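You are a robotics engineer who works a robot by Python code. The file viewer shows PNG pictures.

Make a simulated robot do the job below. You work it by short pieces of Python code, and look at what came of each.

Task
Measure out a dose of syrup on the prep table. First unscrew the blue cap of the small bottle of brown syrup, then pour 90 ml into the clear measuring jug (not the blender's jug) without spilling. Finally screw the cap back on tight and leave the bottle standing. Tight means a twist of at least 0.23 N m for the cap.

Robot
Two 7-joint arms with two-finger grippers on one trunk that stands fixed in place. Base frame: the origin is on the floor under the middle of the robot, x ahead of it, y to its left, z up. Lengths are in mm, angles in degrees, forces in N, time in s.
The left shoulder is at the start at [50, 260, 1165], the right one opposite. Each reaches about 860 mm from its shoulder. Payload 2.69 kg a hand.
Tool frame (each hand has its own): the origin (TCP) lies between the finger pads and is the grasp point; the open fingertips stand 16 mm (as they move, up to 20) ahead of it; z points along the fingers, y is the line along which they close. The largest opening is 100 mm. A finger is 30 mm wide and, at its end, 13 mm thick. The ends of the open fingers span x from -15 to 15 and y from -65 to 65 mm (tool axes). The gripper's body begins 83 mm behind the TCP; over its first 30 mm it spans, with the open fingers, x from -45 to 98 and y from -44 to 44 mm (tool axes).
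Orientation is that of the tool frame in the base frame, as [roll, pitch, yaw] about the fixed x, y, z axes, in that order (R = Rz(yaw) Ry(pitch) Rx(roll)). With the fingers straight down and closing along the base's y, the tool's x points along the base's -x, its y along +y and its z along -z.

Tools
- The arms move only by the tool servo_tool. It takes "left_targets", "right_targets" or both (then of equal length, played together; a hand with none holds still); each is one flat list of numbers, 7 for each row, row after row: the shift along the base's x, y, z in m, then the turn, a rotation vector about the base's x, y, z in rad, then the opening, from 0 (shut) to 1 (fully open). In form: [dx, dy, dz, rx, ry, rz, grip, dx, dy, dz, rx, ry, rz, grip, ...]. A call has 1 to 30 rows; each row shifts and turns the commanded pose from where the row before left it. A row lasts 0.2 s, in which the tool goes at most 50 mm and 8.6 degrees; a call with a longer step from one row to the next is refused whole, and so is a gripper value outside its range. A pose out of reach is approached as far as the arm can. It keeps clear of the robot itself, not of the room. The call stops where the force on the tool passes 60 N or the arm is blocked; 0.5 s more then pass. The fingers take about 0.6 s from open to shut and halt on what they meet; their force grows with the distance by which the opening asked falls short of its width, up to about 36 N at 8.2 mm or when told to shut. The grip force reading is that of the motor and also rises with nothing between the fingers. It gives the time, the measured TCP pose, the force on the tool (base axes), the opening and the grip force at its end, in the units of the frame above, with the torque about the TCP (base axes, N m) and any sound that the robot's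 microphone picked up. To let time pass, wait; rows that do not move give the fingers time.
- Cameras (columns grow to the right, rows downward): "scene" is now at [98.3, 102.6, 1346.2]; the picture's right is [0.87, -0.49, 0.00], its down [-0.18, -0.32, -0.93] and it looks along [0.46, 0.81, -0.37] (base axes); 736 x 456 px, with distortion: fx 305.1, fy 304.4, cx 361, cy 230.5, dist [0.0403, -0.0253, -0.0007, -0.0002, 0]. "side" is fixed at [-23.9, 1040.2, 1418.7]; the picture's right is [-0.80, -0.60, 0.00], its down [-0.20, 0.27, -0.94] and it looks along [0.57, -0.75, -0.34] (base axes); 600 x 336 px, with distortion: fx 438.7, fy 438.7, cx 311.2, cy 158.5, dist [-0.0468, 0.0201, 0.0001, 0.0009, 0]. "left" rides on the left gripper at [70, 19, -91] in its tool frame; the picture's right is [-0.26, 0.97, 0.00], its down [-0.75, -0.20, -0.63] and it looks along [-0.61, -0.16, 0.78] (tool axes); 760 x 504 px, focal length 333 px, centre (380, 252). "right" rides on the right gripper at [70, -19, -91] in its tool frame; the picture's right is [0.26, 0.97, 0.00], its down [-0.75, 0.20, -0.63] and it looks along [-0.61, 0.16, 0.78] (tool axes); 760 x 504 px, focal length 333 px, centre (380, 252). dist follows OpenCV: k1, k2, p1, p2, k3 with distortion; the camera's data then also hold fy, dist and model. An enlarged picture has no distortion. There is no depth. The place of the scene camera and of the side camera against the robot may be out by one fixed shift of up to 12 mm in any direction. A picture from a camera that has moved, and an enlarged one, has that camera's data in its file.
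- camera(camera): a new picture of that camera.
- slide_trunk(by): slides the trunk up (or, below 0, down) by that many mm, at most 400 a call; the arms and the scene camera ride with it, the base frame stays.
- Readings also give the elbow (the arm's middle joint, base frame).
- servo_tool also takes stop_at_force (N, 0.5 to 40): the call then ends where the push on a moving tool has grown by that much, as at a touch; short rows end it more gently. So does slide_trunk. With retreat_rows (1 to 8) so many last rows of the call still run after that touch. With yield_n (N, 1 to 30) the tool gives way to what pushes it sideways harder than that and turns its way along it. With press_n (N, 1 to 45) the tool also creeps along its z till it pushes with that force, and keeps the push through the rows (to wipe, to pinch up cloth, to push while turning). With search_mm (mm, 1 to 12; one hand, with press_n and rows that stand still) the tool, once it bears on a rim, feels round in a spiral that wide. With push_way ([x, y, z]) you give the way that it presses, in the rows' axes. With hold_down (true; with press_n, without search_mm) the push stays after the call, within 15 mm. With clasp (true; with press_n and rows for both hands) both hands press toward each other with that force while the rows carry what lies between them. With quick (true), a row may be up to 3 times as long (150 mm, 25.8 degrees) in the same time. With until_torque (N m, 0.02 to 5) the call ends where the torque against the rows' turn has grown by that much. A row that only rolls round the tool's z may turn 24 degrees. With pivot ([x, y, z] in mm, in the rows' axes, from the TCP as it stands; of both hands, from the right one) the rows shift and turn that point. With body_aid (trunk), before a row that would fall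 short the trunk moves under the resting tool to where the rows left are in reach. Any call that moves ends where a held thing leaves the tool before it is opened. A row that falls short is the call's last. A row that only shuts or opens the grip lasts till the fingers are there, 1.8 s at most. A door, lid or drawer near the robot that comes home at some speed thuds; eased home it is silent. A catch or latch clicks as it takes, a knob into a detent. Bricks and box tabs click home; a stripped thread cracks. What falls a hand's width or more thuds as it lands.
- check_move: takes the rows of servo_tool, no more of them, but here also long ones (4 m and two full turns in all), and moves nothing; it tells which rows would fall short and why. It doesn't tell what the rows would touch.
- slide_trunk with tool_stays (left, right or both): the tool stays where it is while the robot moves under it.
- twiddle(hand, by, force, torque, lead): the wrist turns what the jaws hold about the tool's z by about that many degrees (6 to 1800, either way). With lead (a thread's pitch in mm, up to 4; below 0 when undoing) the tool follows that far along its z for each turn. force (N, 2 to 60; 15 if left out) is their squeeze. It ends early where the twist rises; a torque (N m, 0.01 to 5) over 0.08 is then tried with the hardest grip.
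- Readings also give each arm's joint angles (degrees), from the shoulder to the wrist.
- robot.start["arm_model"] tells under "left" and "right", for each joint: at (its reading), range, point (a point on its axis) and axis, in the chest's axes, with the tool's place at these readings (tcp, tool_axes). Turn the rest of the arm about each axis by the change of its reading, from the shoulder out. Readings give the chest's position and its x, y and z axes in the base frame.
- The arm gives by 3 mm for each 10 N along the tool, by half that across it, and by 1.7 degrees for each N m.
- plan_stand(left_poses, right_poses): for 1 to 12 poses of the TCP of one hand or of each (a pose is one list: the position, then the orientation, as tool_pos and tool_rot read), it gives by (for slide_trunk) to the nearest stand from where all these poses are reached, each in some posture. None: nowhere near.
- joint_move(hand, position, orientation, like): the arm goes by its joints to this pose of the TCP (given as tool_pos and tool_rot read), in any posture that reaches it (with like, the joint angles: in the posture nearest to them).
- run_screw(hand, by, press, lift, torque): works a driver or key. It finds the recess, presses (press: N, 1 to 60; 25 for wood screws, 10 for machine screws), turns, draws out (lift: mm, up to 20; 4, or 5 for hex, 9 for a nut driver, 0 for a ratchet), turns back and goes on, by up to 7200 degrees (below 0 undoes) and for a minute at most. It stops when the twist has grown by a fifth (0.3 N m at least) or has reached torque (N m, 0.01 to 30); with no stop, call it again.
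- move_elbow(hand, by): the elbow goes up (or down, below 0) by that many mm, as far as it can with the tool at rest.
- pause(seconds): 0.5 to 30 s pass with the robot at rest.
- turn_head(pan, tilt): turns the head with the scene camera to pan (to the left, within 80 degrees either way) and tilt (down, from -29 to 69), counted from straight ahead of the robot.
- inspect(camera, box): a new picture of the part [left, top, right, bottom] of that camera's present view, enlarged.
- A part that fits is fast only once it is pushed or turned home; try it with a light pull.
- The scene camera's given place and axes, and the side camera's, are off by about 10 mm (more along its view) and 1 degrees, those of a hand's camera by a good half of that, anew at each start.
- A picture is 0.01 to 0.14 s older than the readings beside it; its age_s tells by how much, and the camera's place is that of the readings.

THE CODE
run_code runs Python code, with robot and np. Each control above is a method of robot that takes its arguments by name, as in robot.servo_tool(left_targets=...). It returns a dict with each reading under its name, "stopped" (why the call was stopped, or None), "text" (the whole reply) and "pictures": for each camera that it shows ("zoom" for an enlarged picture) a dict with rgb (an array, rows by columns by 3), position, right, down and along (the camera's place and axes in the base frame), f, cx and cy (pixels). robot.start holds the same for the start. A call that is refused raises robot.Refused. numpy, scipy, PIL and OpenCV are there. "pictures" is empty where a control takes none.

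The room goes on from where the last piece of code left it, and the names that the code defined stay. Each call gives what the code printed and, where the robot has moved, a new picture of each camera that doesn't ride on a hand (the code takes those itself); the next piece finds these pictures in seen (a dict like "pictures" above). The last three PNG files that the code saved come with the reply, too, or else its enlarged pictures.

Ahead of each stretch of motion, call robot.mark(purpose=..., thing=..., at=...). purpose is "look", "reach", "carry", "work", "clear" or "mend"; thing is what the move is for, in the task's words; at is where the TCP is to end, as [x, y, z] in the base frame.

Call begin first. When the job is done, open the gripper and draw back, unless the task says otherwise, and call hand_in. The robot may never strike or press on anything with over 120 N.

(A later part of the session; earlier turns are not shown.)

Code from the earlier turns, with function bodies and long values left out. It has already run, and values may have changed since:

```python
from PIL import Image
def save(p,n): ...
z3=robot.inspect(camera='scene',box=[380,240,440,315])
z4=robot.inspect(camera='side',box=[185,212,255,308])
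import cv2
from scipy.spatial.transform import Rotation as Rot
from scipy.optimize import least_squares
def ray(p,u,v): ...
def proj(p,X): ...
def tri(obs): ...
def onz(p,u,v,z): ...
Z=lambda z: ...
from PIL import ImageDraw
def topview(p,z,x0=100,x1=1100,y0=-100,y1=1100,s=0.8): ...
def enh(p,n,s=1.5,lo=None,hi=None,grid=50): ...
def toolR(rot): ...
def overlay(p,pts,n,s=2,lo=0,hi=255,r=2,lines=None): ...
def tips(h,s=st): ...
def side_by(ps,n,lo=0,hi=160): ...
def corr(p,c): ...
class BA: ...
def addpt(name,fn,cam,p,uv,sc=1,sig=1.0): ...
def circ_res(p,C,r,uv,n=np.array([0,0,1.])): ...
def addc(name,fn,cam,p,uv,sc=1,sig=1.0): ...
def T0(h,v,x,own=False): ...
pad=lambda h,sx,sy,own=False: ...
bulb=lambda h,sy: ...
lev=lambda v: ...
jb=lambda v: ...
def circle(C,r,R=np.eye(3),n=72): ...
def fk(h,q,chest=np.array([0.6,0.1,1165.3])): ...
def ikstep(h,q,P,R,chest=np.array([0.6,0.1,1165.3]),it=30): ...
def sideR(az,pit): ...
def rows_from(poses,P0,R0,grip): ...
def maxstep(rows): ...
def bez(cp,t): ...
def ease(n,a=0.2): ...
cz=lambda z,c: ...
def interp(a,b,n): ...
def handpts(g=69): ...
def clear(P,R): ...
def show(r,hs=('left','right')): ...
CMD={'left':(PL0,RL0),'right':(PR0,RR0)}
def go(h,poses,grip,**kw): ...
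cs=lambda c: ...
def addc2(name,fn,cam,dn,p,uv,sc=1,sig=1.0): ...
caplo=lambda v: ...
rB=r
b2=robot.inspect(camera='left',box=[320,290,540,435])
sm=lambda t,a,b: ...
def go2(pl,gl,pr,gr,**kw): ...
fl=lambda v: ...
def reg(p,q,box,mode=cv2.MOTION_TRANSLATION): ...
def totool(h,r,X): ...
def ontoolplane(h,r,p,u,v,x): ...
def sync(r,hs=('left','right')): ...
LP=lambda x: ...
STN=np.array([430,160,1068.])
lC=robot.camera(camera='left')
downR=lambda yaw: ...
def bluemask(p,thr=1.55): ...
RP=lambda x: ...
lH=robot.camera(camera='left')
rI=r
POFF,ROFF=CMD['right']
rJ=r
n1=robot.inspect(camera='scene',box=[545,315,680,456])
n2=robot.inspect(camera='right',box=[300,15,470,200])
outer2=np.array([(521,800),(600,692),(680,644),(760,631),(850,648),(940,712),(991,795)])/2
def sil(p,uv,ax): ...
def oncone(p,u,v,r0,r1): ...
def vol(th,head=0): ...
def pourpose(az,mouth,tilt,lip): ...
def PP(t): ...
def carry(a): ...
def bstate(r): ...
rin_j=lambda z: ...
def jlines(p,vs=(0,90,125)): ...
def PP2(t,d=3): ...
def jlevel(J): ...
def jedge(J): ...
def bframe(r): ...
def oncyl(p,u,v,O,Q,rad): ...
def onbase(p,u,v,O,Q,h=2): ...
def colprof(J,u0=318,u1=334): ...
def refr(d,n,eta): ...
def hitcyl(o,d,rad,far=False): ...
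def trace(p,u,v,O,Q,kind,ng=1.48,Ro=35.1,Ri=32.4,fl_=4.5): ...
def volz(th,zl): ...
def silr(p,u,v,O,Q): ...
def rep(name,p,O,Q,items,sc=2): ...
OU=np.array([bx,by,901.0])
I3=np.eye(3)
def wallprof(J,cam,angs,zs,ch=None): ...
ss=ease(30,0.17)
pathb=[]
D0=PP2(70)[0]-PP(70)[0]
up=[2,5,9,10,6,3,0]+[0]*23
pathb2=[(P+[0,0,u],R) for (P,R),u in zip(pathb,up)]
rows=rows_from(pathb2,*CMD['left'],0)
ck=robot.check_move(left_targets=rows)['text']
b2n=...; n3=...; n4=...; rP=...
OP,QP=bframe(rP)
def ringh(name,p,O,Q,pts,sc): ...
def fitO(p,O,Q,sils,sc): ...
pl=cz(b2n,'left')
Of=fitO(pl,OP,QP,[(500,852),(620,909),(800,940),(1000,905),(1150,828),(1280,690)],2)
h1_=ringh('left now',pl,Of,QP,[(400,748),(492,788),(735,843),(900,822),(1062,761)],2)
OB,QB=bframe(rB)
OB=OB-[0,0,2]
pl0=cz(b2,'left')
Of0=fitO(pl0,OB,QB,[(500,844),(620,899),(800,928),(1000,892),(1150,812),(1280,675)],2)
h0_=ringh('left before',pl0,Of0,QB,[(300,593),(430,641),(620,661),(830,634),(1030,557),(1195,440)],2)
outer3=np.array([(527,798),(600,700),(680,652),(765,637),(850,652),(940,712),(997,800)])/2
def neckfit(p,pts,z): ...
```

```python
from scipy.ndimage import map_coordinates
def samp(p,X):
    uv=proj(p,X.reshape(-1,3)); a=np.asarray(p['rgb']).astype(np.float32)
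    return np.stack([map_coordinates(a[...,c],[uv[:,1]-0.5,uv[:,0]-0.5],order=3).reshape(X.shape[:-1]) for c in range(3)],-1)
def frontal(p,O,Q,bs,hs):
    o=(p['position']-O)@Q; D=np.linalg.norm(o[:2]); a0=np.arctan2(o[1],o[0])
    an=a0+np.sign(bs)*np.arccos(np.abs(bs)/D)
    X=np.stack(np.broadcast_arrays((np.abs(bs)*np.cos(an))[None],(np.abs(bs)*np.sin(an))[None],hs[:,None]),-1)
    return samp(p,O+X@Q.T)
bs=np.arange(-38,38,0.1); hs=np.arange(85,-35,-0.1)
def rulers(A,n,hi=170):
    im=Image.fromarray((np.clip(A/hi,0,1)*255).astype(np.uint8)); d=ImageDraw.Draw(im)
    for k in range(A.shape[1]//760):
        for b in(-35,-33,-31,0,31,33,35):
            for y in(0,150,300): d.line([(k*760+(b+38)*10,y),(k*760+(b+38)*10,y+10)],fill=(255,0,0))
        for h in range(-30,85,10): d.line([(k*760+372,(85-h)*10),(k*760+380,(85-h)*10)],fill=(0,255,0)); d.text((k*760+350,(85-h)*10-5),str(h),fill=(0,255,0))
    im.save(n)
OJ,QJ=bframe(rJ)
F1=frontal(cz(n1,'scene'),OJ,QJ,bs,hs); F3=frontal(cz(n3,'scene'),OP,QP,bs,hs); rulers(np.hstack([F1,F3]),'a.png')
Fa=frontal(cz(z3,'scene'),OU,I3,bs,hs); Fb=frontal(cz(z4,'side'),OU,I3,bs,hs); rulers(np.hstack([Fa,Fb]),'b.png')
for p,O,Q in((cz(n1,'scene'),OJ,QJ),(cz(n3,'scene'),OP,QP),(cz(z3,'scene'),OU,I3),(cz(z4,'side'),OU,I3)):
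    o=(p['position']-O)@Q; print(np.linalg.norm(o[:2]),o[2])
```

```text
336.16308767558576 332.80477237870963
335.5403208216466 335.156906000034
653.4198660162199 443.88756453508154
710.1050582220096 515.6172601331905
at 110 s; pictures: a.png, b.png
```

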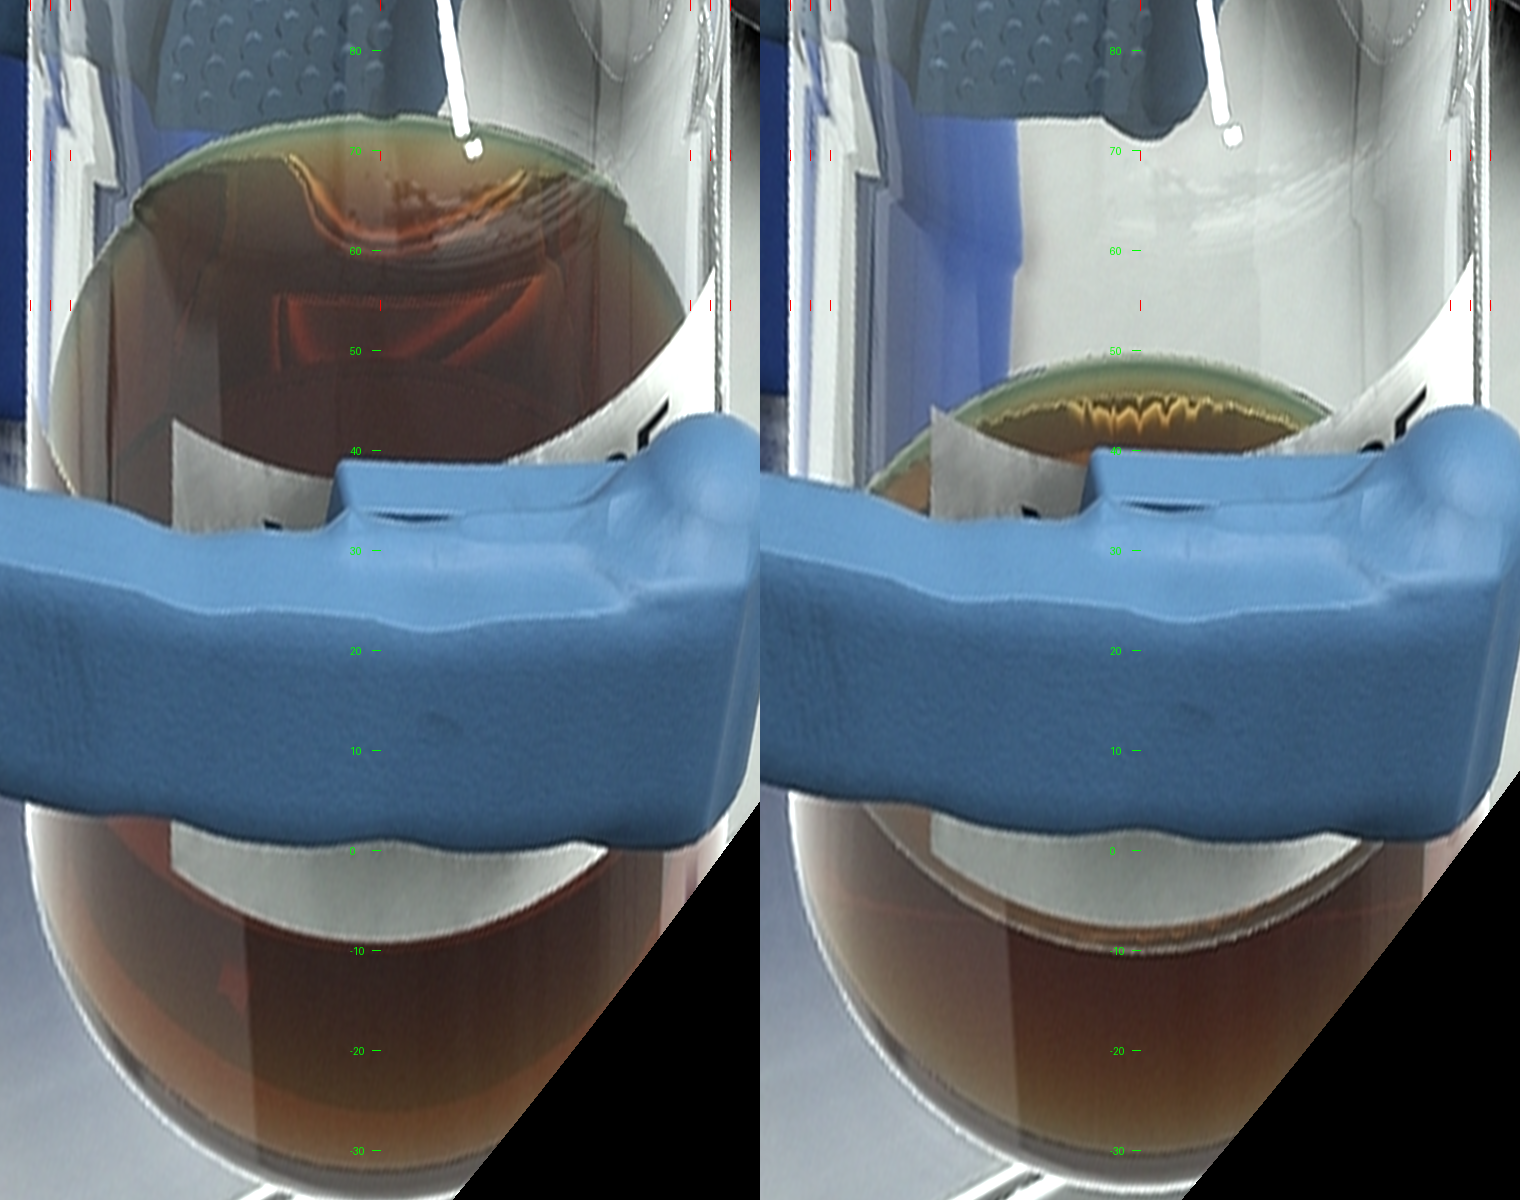

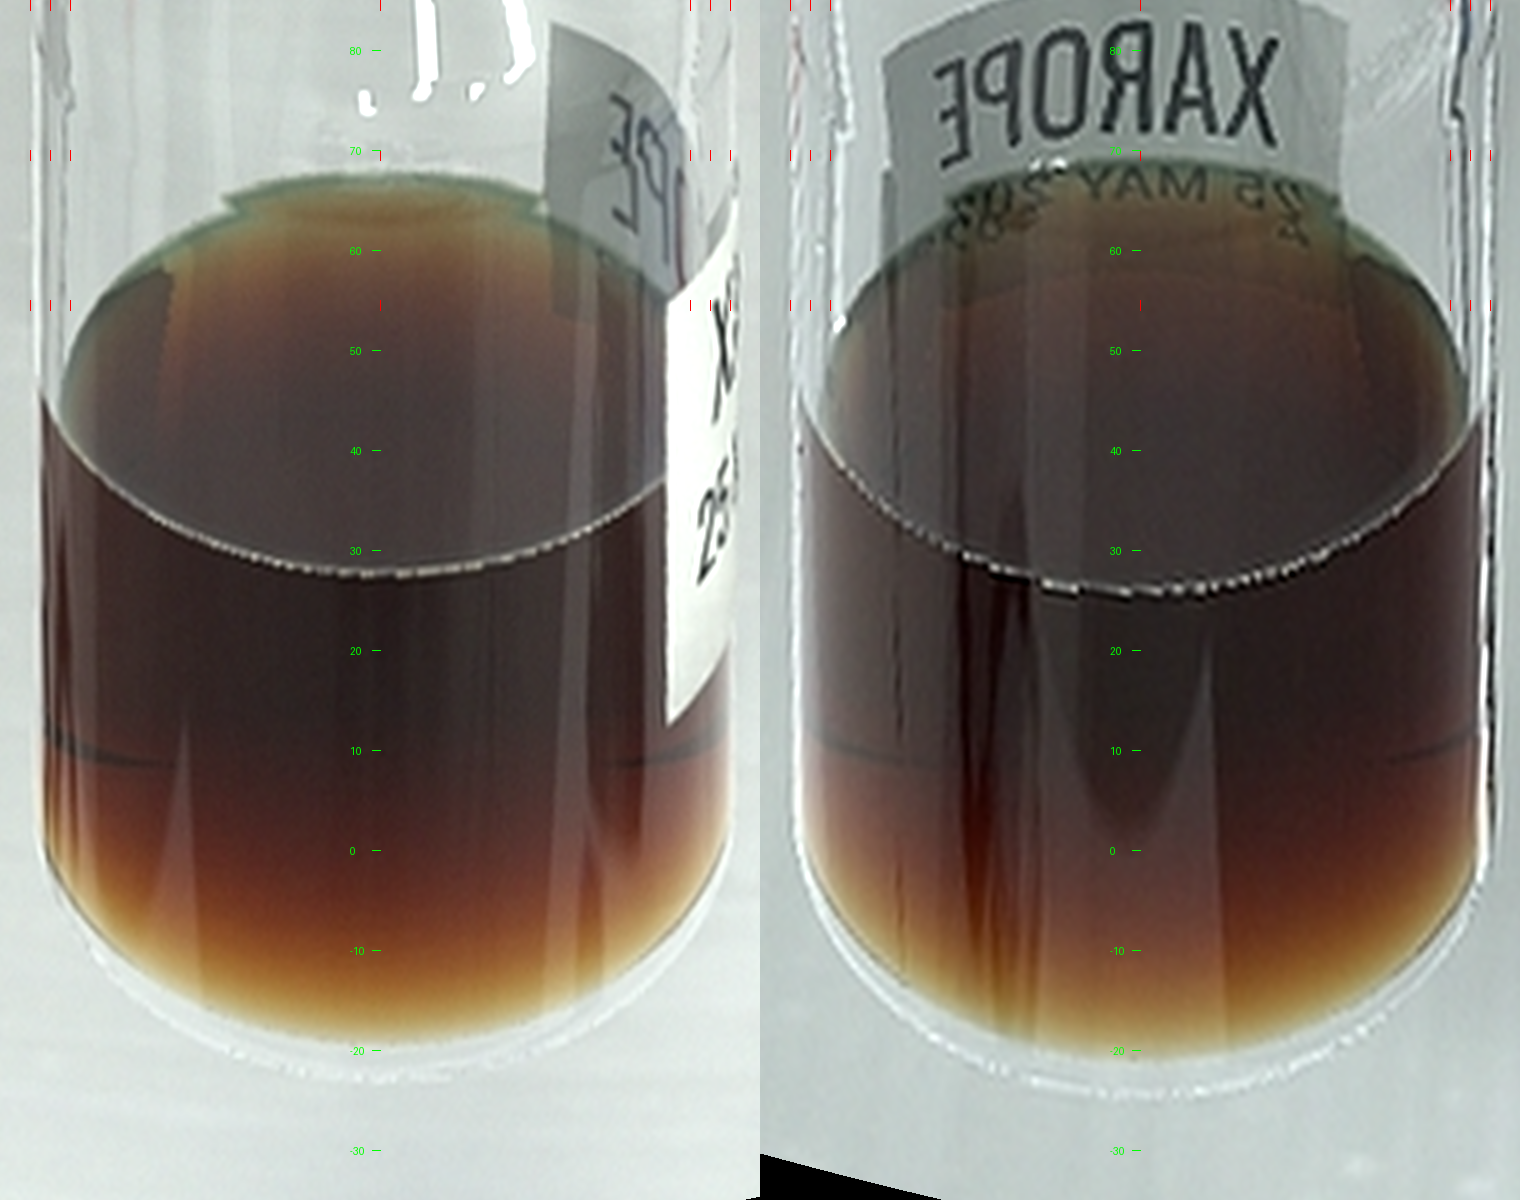

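```python
rq=robot.inspect(camera='right',box=[280,135,500,330]); pq=cz(rq,'right')
mk=bluemask(pq,1.45); cnt=max(cv2.findContours(mk,cv2.RETR_EXTERNAL,cv2.CHAIN_APPROX_NONE)[0],key=cv2.contourArea)[:,0,:].astype(float)+0.5
Pr,Rr=np.array(rP['right_tool_pos']),toolR(rP['right_tool_rot'])
overlay(pq,None,'a.png',2,0,200,lines=[circle(Pr+Rr@[0,0,-9.5],23.6,Rr),circle(Pr+Rr@[0,0,14.5],23.8,Rr)])
zb=QP[:,2]; zr=-Rr[:,2]; dR=Rot.from_rotvec(np.cross(zr,zb)).as_matrix(); print('tilt diff',np.degrees(np.arccos(zr@zb)))
tgt=np.array([428.1,164.8,1143.0]); PC,RC=CMD['right']; off=PC-Pr; print(off)
```

```text
tilt diff 0.5330981087023
[-1.3 -1.1  1.1]
at 110 s; pictures: a.png
```

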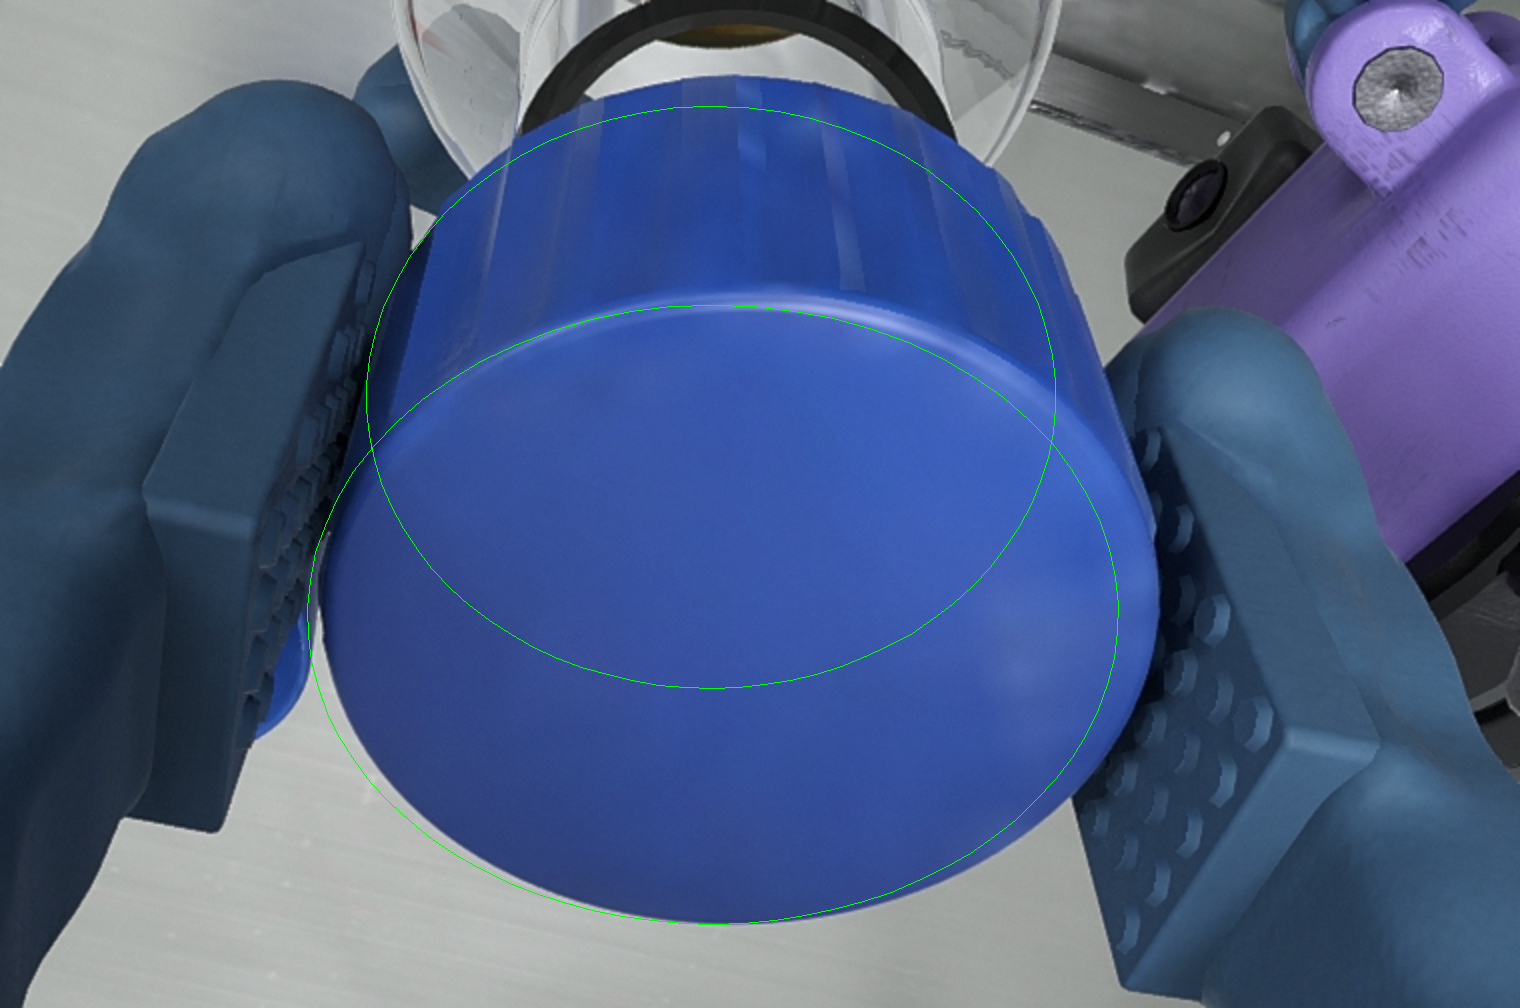

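```python
RC2=Rot.from_rotvec(0.6*np.cross(zr,zb)).as_matrix()@RC
ps=[(np.array([428.6,164.5,z]),RC2) for z in(1186,1180,1174,1168,1163,1158,1154,1151,1149,1147.5,1146,1144.5,1143,1141.5)]
robot.mark(purpose='carry',thing='blue cap',at=[428.6,164.8,1146.0])
r=go('right',ps,0,stop_at_force=4); show(r); rQ=r
q1=robot.inspect(camera='scene',box=[560,270,700,400]); enh(Z(q1),'a.png',1.5,0,220)
q2=robot.inspect(camera='side',box=[350,95,420,160]); enh(Z(q2),'b.png',1.5,0,220)
lQ=robot.camera(camera='left'); save(LP(lQ),'c.png')
```

```text
t 111.8 stopped stopped in row 7 (right hand): the force on the tool changed by as much as was asked; the commanded pose now lies on the row's line, as far along as the tool got chest [0.7, -0.1, 1166.4]
left [431.6, 161.7, 1065.4] [179.4, -78.4, -59.5] F [-0.7, -0.1, -4.6] T [-0.04, 0.05, 0.01] gap 71.1 35.4 
   q [-45.7, 110.4, 27.6, 132.9, -111.6, -13.0, 17.4] elb [151.3, 566.1, 1240.0]
right [428.9, 165.5, 1161.0] [179.8, 0.2, -129.9] F [0.1, 0.8, 2.3] T [0.02, 0.0, 0.0] gap 46.8 36.0 
   q [113.2, -19.5, -82.3, 51.8, -72.1, 102.7, -155.3] elb [327.2, -132.4, 1289.9]
>> right joints allow a turn about the tool's z of: [280.0, -10.0]
>> stopped in row 7 (right hand): the force on the tool changed by as much as was asked; the commanded pose now lies on the row's line, as far along as the tool got
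at 112 s; pictures: scene, side, a.png, b.png, c.png
```

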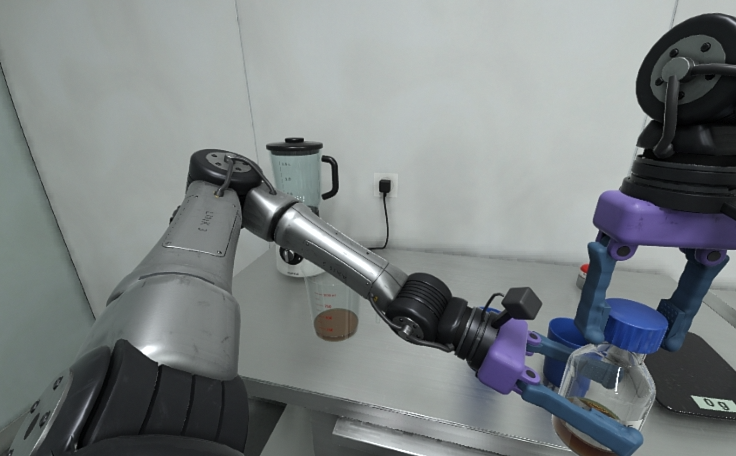

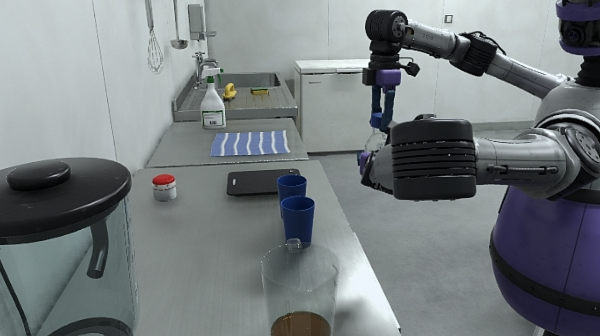

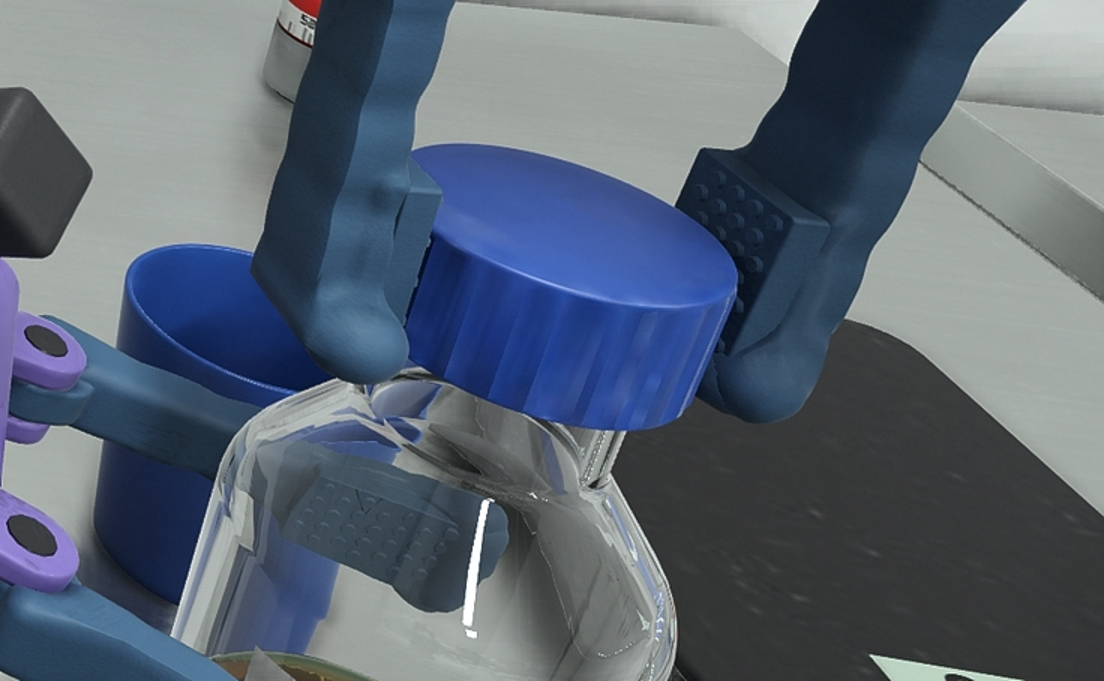

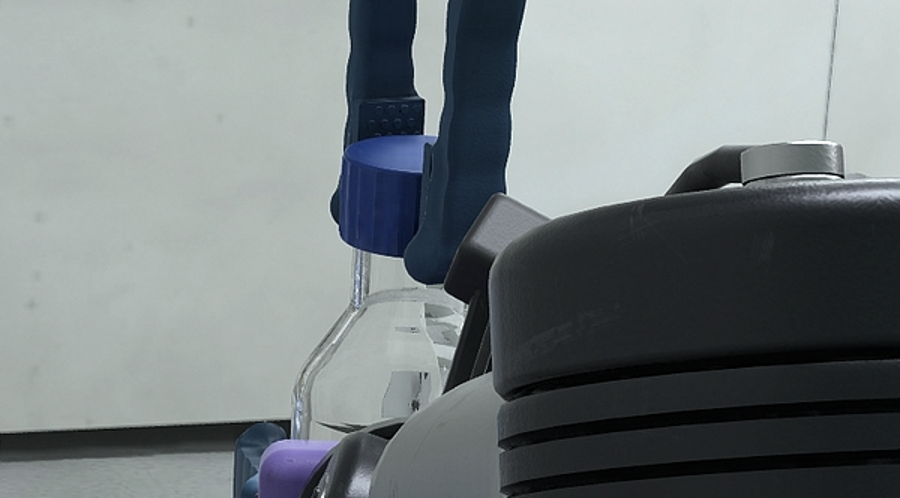

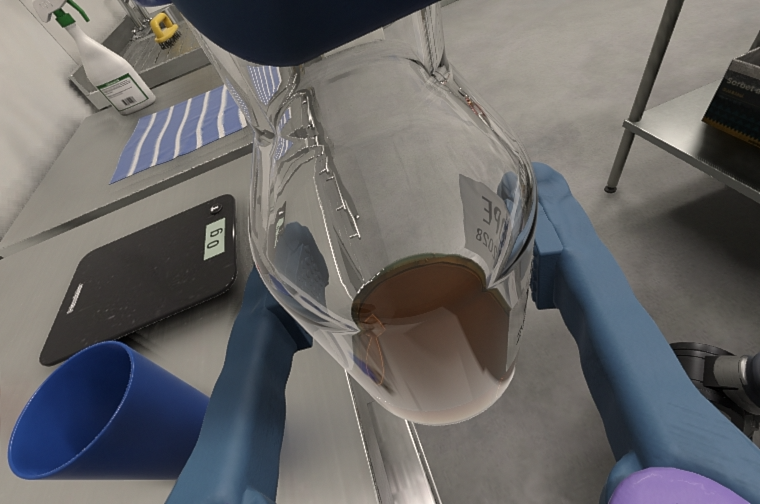

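```python
OQ,QQ=bframe(rQ); print('neck kin',OQ+QQ@[0,0,136],QQ[:,2])
bs2=np.arange(-30,30,0.08); hs2=np.arange(170,105,-0.08)
O_=np.array([428.5,165,1010.])
def rul2(A,n,hi=200):
    im=Image.fromarray((np.clip(A/hi,0,1)**0.8*255).astype(np.uint8)); d=ImageDraw.Draw(im)
    for k in range(A.shape[1]//750):
        for b in(-24,-18.5,0,18.5,24):
            for y in range(0,800,80): d.line([(k*750+(b+30)/0.08,y),(k*750+(b+30)/0.08,y+12)],fill=(255,0,0))
    im.save(n)
q3=robot.inspect(camera='side',box=[355,105,410,155])
rul2(np.hstack([frontal(cz(q1,'scene'),O_,I3,bs2,hs2),frontal(cz(q3,'side'),O_,I3,bs2,hs2)]),'a.png')
q4=robot.inspect(camera='right',box=[280,30,500,330]); Pq,Rq=np.array(rQ['right_tool_pos']),toolR(rQ['right_tool_rot'])
overlay(cz(q4,'right'),None,'b.png',2,0,200,lines=[circle([428.5,165,1170.5],23.8),circle([428.5,165,1146],24),circle([428.5,165,1095],35.1)])
```

```text
neck kin [ 429.47237356  165.73589845 1145.3698989 ] [-0.00166165  0.00711065  0.99997334]
at 112 s; pictures: a.png, b.png
```

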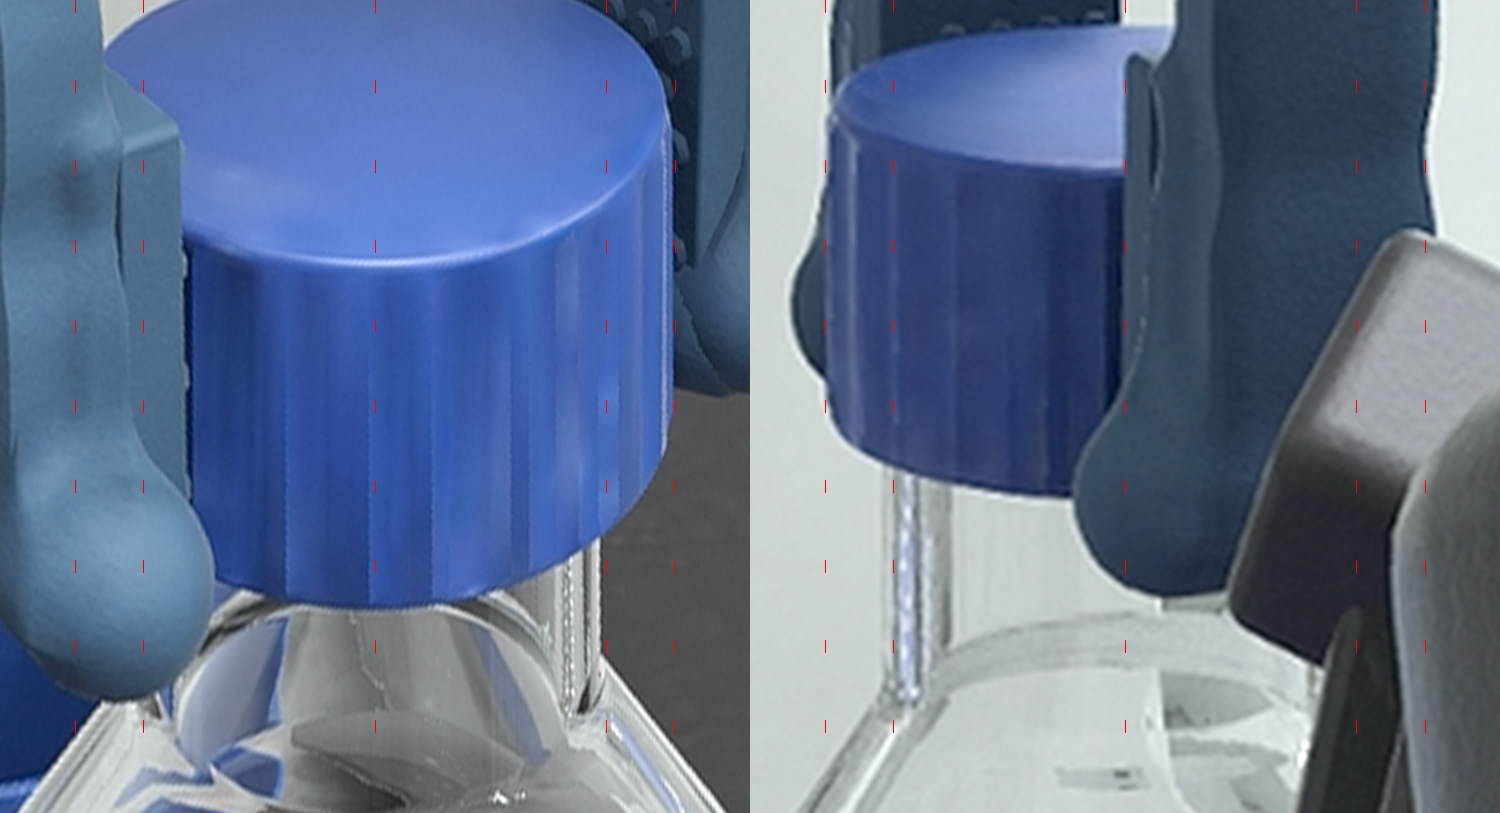

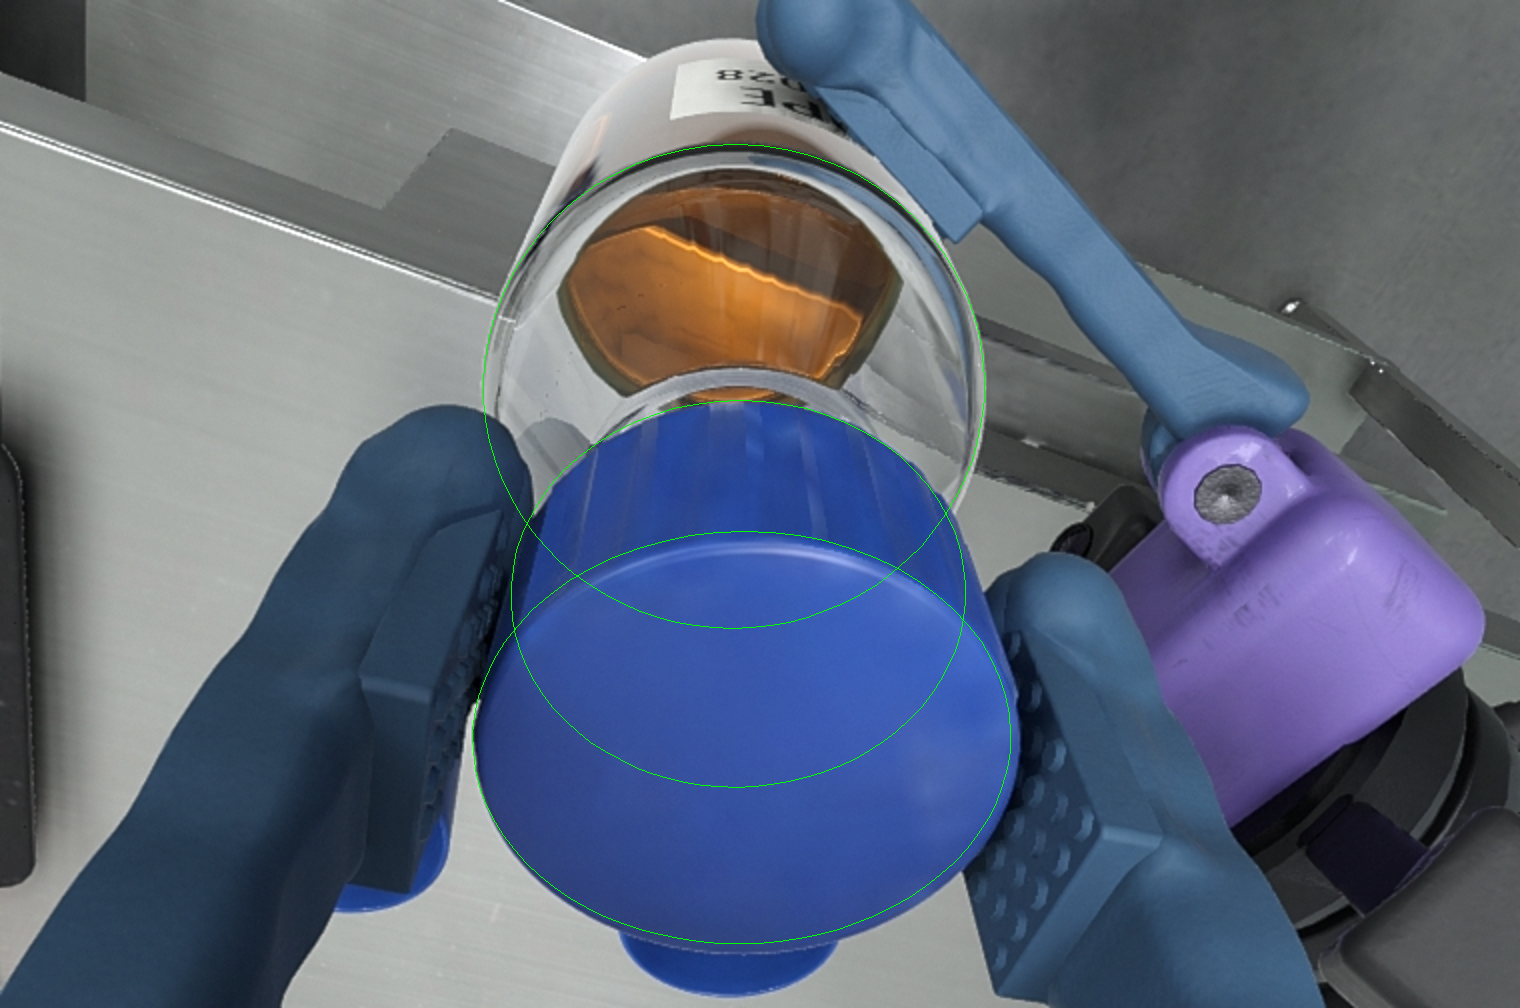

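```python
def rel(h,steps,grip,**kw):
    rows=[]; g=np.broadcast_to(grip,len(steps))
    for s_,gg in zip(steps,g):
        s_=np.r_[s_,np.zeros(6-len(s_))]; rows+=list(s_[:3]/1000)+list(np.radians(s_[3:]))+[gg]
    return getattr(robot,kw.pop('fn','servo_tool'))(**{h+'_targets':[float(x) for x in rows]},**kw)
r=rel('right',[[1.2,0.6,0.4],[0,0,-0.5],[0,0,-1],[0,0,-1.5],[0,0,-2],[0,0,-3],[0,0,-3],[0,0,-2],[0,0,-1.5],[0,0,-1.5],[0,0,-1.5],[0,0,-1.5],[0,0,-1.5]],0,stop_at_force=3); show(r); rR=r
q1=robot.inspect(camera='scene',box=[560,270,700,400]); q3=robot.inspect(camera='side',box=[355,105,410,155])
rul2(np.hstack([frontal(cz(q1,'scene'),O_,I3,bs2,hs2-10),frontal(cz(q3,'side'),O_,I3,bs2,hs2-10)]),'a.png')
```

```text
t 114.9 stopped stopped in row 13 (right hand): the force on the tool changed by as much as was asked; the commanded pose now lies on the row's line, as far along as the tool got chest [0.6, -0.0, 1166.4]
left [431.9, 162.0, 1064.9] [179.9, -78.4, -60.2] F [-0.1, 0.2, -4.5] T [0.0, -0.03, -0.01] gap 71.1 34.5 
   q [-45.9, 110.4, 27.7, 132.8, -111.6, -13.1, 17.2] elb [151.3, 566.1, 1240.0]
right [430.1, 164.7, 1145.1] [179.7, 0.1, -129.9] F [0.0, 0.9, 1.3] T [0.01, 0.02, 0.01] gap 46.8 36.4 
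   q [111.6, -19.0, -83.2, 53.6, -72.8, 101.2, -154.5] elb [332.7, -133.8, 1280.8]
>> right joints allow a turn about the tool's z of: [280.0, -10.0]
>> stopped in row 13 (right hand): the force on the tool changed by as much as was asked; the commanded pose now lies on the row's line, as far along as the tool got
at 115 s; pictures: scene, side, a.png
```

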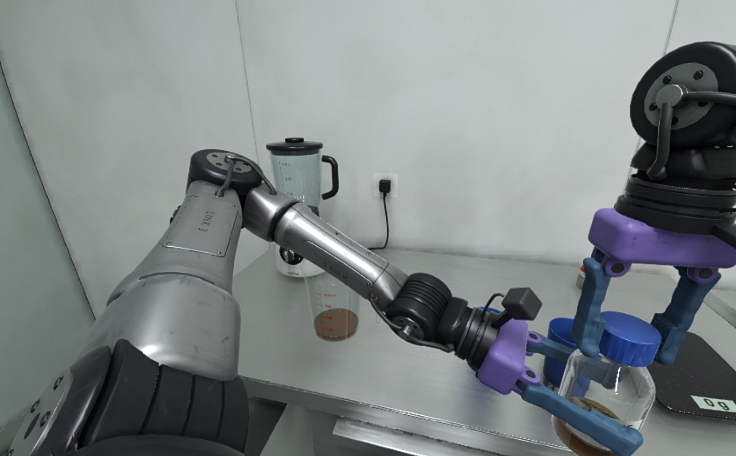

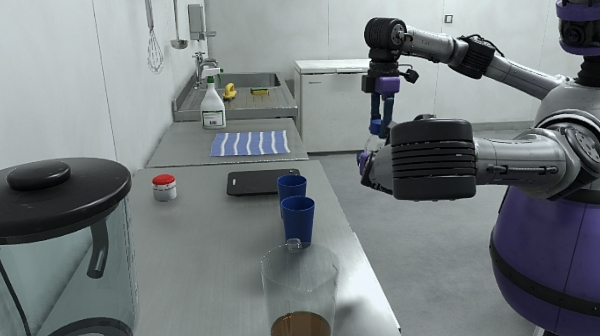

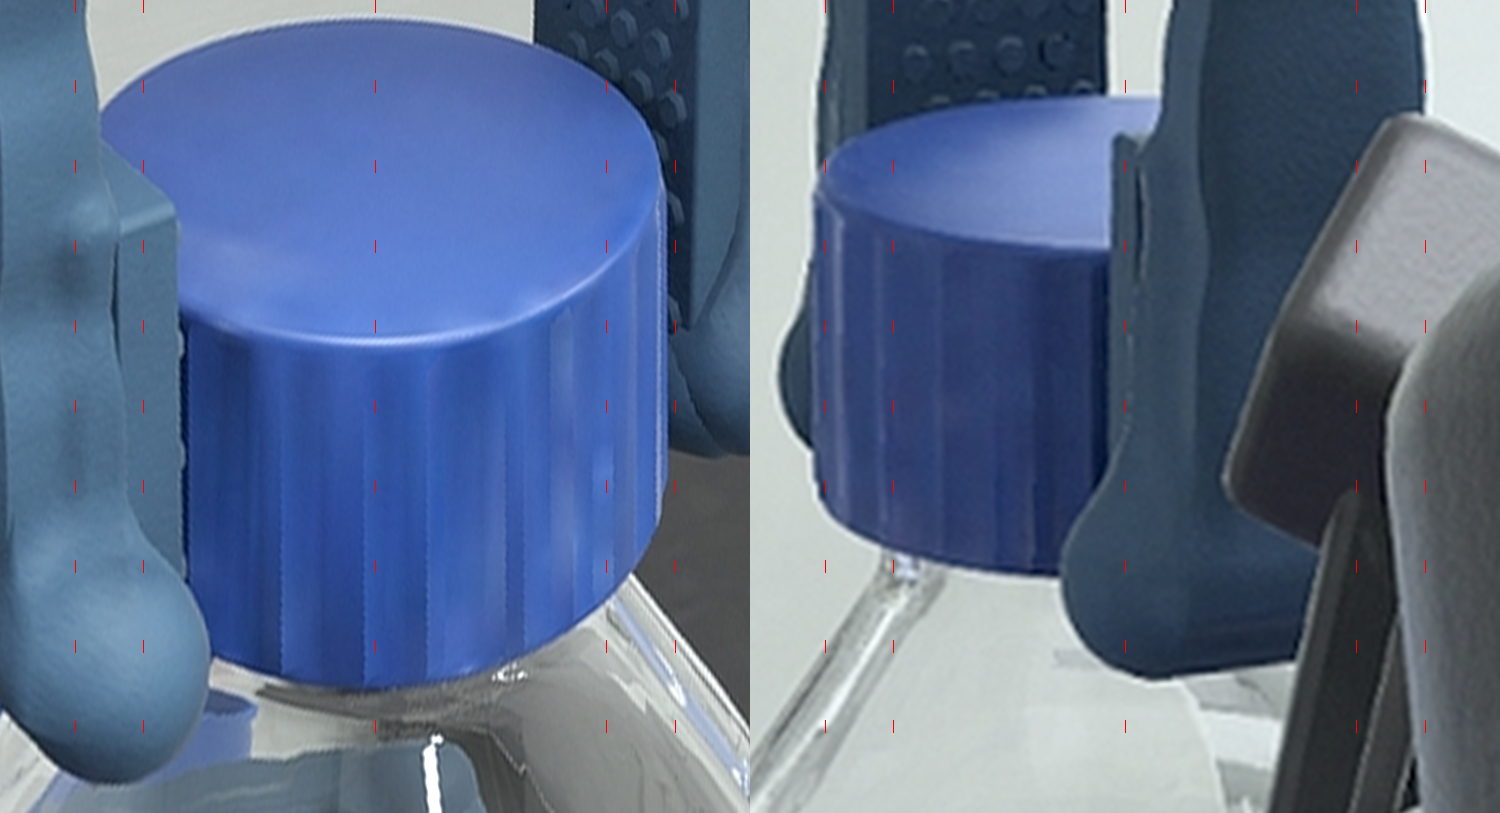

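```python
zt=toolR(rR['right_tool_rot'])[:,2]; ztc=RC2[:,2]; print(zt,ztc)
roll=lambda a:np.r_[0,0,0,ztc*a]
angs=[8,15,20]+[21]*10+[12,5]
print(sum(angs),rel('right',[roll(a) for a in angs],0,fn='check_move')['text'])
robot.mark(purpose='work',thing='blue cap',at=[430.0,164.8,1140.0])
r=rel('right',[roll(a) for a in angs],0,press_n=3,until_torque=0.15); show(r); rS=r
print('dz',r['right_tool_pos'][2]-r['left_tool_pos'][2])
lS=robot.camera(camera='left'); save(LP(lS),'b.png')
q1=robot.inspect(camera='scene',box=[560,270,700,400]); q3=robot.inspect(camera='side',box=[355,105,410,155])
rul2(np.hstack([frontal(cz(q1,'scene'),O_,I3,bs2,hs2-10),frontal(cz(q3,'side'),O_,I3,bs2,hs2-10)]),'a.png')
```

```text
[-0.00289732  0.00469754 -0.99998477] [ 2.02715248e-04 -1.71941561e-03 -9.99998501e-01]
270 every row is in reach
t 118.4 stopped None chest [0.7, -0.2, 1166.4]
left [432.7, 161.8, 1065.0] [-179.0, -78.0, -61.2] F [0.4, 0.1, -6.1] T [0.18, -0.08, -0.08] gap 71.1 35.1 
   q [-45.8, 110.6, 27.6, 132.8, -111.7, -13.0, 17.2] elb [151.3, 566.7, 1240.4]
right [429.9, 164.6, 1142.5] [179.8, 0.1, -40.0] F [-0.9, 0.3, 1.9] T [-0.13, 0.12, 0.05] gap 46.8 35.6 
   q [125.0, -20.0, -105.3, 53.7, -47.4, 89.7, 109.0] elb [301.3, -130.4, 1336.2]
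>> right joints allow a turn about the tool's z of: [40.0, -280.0]
dz 77.5
at 118 s; pictures: scene, side, b.png, a.png
```

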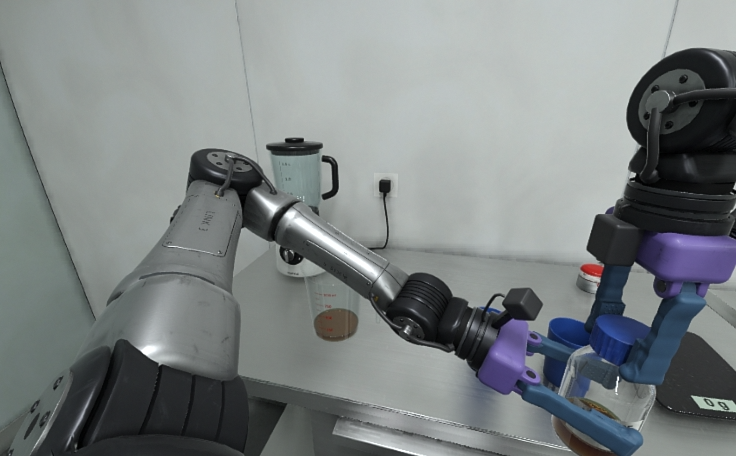

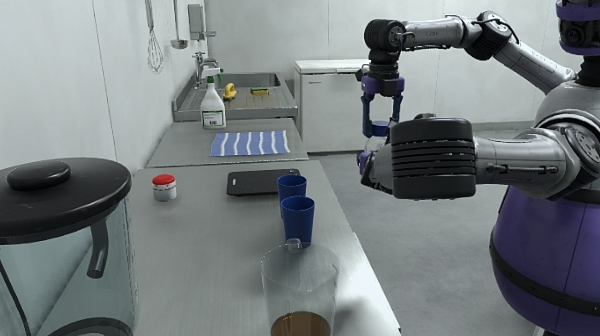

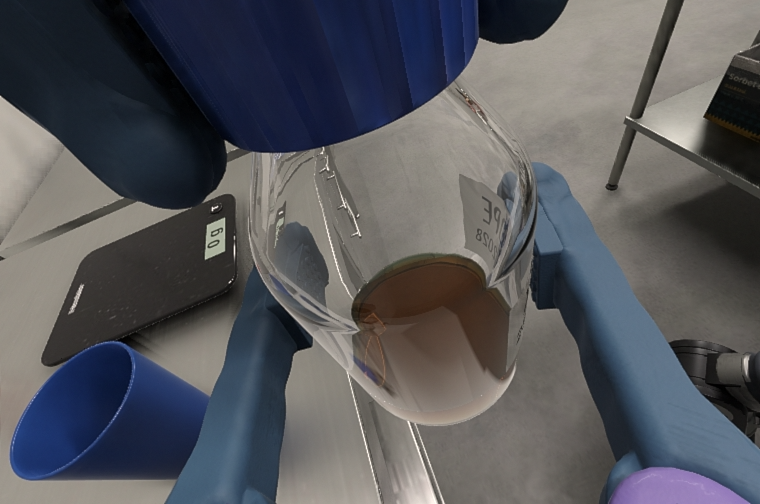

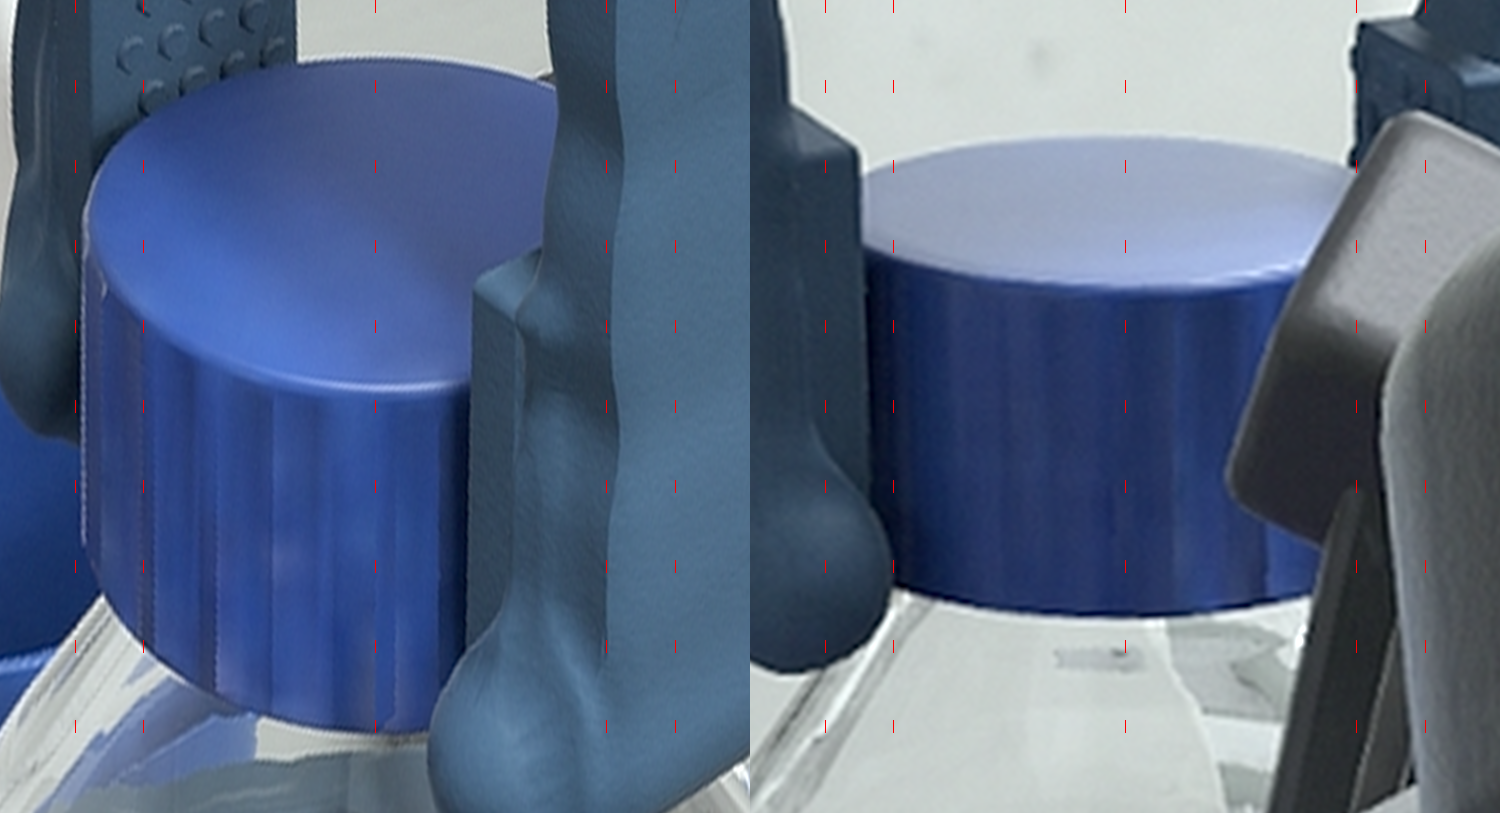

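```python
def capedge(l):
    mk=bluemask(LP(l),1.5); return [int(np.nonzero(mk[:200,u])[0].max()) if mk[:200,u].any() else None for u in(270,290,310,330,360,400)]
print(capedge(lC),capedge(lH),capedge(lS))
backa=[0,0,-10,-20]+[-23]*7+[-14,-5,0,0]; print(sum(backa))
gr=[0.57]*(len(backa)-2)+[0,0]
print(rel('right',[roll(a) for a in backa],gr,fn='check_move')['text'])
r=rel('right',[roll(a) for a in backa[1:]],gr[1:]); show(r); print(r.get('right_mean force'))
if r['stopped'] is None:
    r=rel('right',[roll(a) for a in[8,14,16,16,16,14,10,6]],0,press_n=2,until_torque=0.14); show(r); rT=r
    lT=robot.camera(camera='left'); save(LP(lT),'b.png'); print(capedge(lT),'dz',r['right_tool_pos'][2]-r['left_tool_pos'][2])
```

```text
[163, 164, 162, 159, 150, 132] [163, 164, 162, 159, 150, 132] [150, 150, 147, 143, 133, 115]
-210
every row is in reach
t 122.3 stopped None chest [-0.2, 0.8, 1167.3]
left [432.6, 162.3, 1065.4] [179.7, -78.3, -59.7] F [-0.1, 0.3, -4.0] T [-0.01, -0.01, 0.03] gap 71.1 34.8 
   q [-46.2, 110.4, 27.7, 132.8, -111.5, -13.2, 17.0] elb [151.2, 563.8, 1243.7]
right [430.1, 164.7, 1140.7] [-180.0, 0.0, 170.1] F [0.4, -0.4, -0.2] T [0.0, 0.01, -0.02] gap 46.8 35.9 
   q [112.0, -18.9, -84.9, 54.0, -71.7, 100.2, -94.6] elb [335.2, -134.7, 1281.0]
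>> right joints allow a turn about the tool's z of: [260.0, -70.0]
[0.19, 0.09, 0.29]
t 124.4 stopped None chest [-0.1, 0.6, 1167.3]
left [432.8, 162.0, 1065.3] [179.9, -78.2, -60.1] F [1.4, 0.3, -4.3] T [0.0, -0.05, 0.0] gap 71.1 35.2 
   q [-46.1, 110.5, 27.6, 132.7, -111.6, -13.2, 17.1] elb [151.8, 569.7, 1242.5]
right [429.1, 163.9, 1139.8] [-179.9, 0.1, 70.1] F [-1.4, -0.6, 1.2] T [-0.06, 0.09, 0.01] gap 46.8 36.5 
   q [116.1, -18.7, -91.7, 54.2, -63.8, 96.3, 4.0] elb [324.5, -134.5, 1300.8]
>> right joints allow a turn about the tool's z of: [170.0, -170.0]
[155, 156, 153, 149, 140, None] dz 74.5
at 124 s; pictures: scene, side, b.png
```

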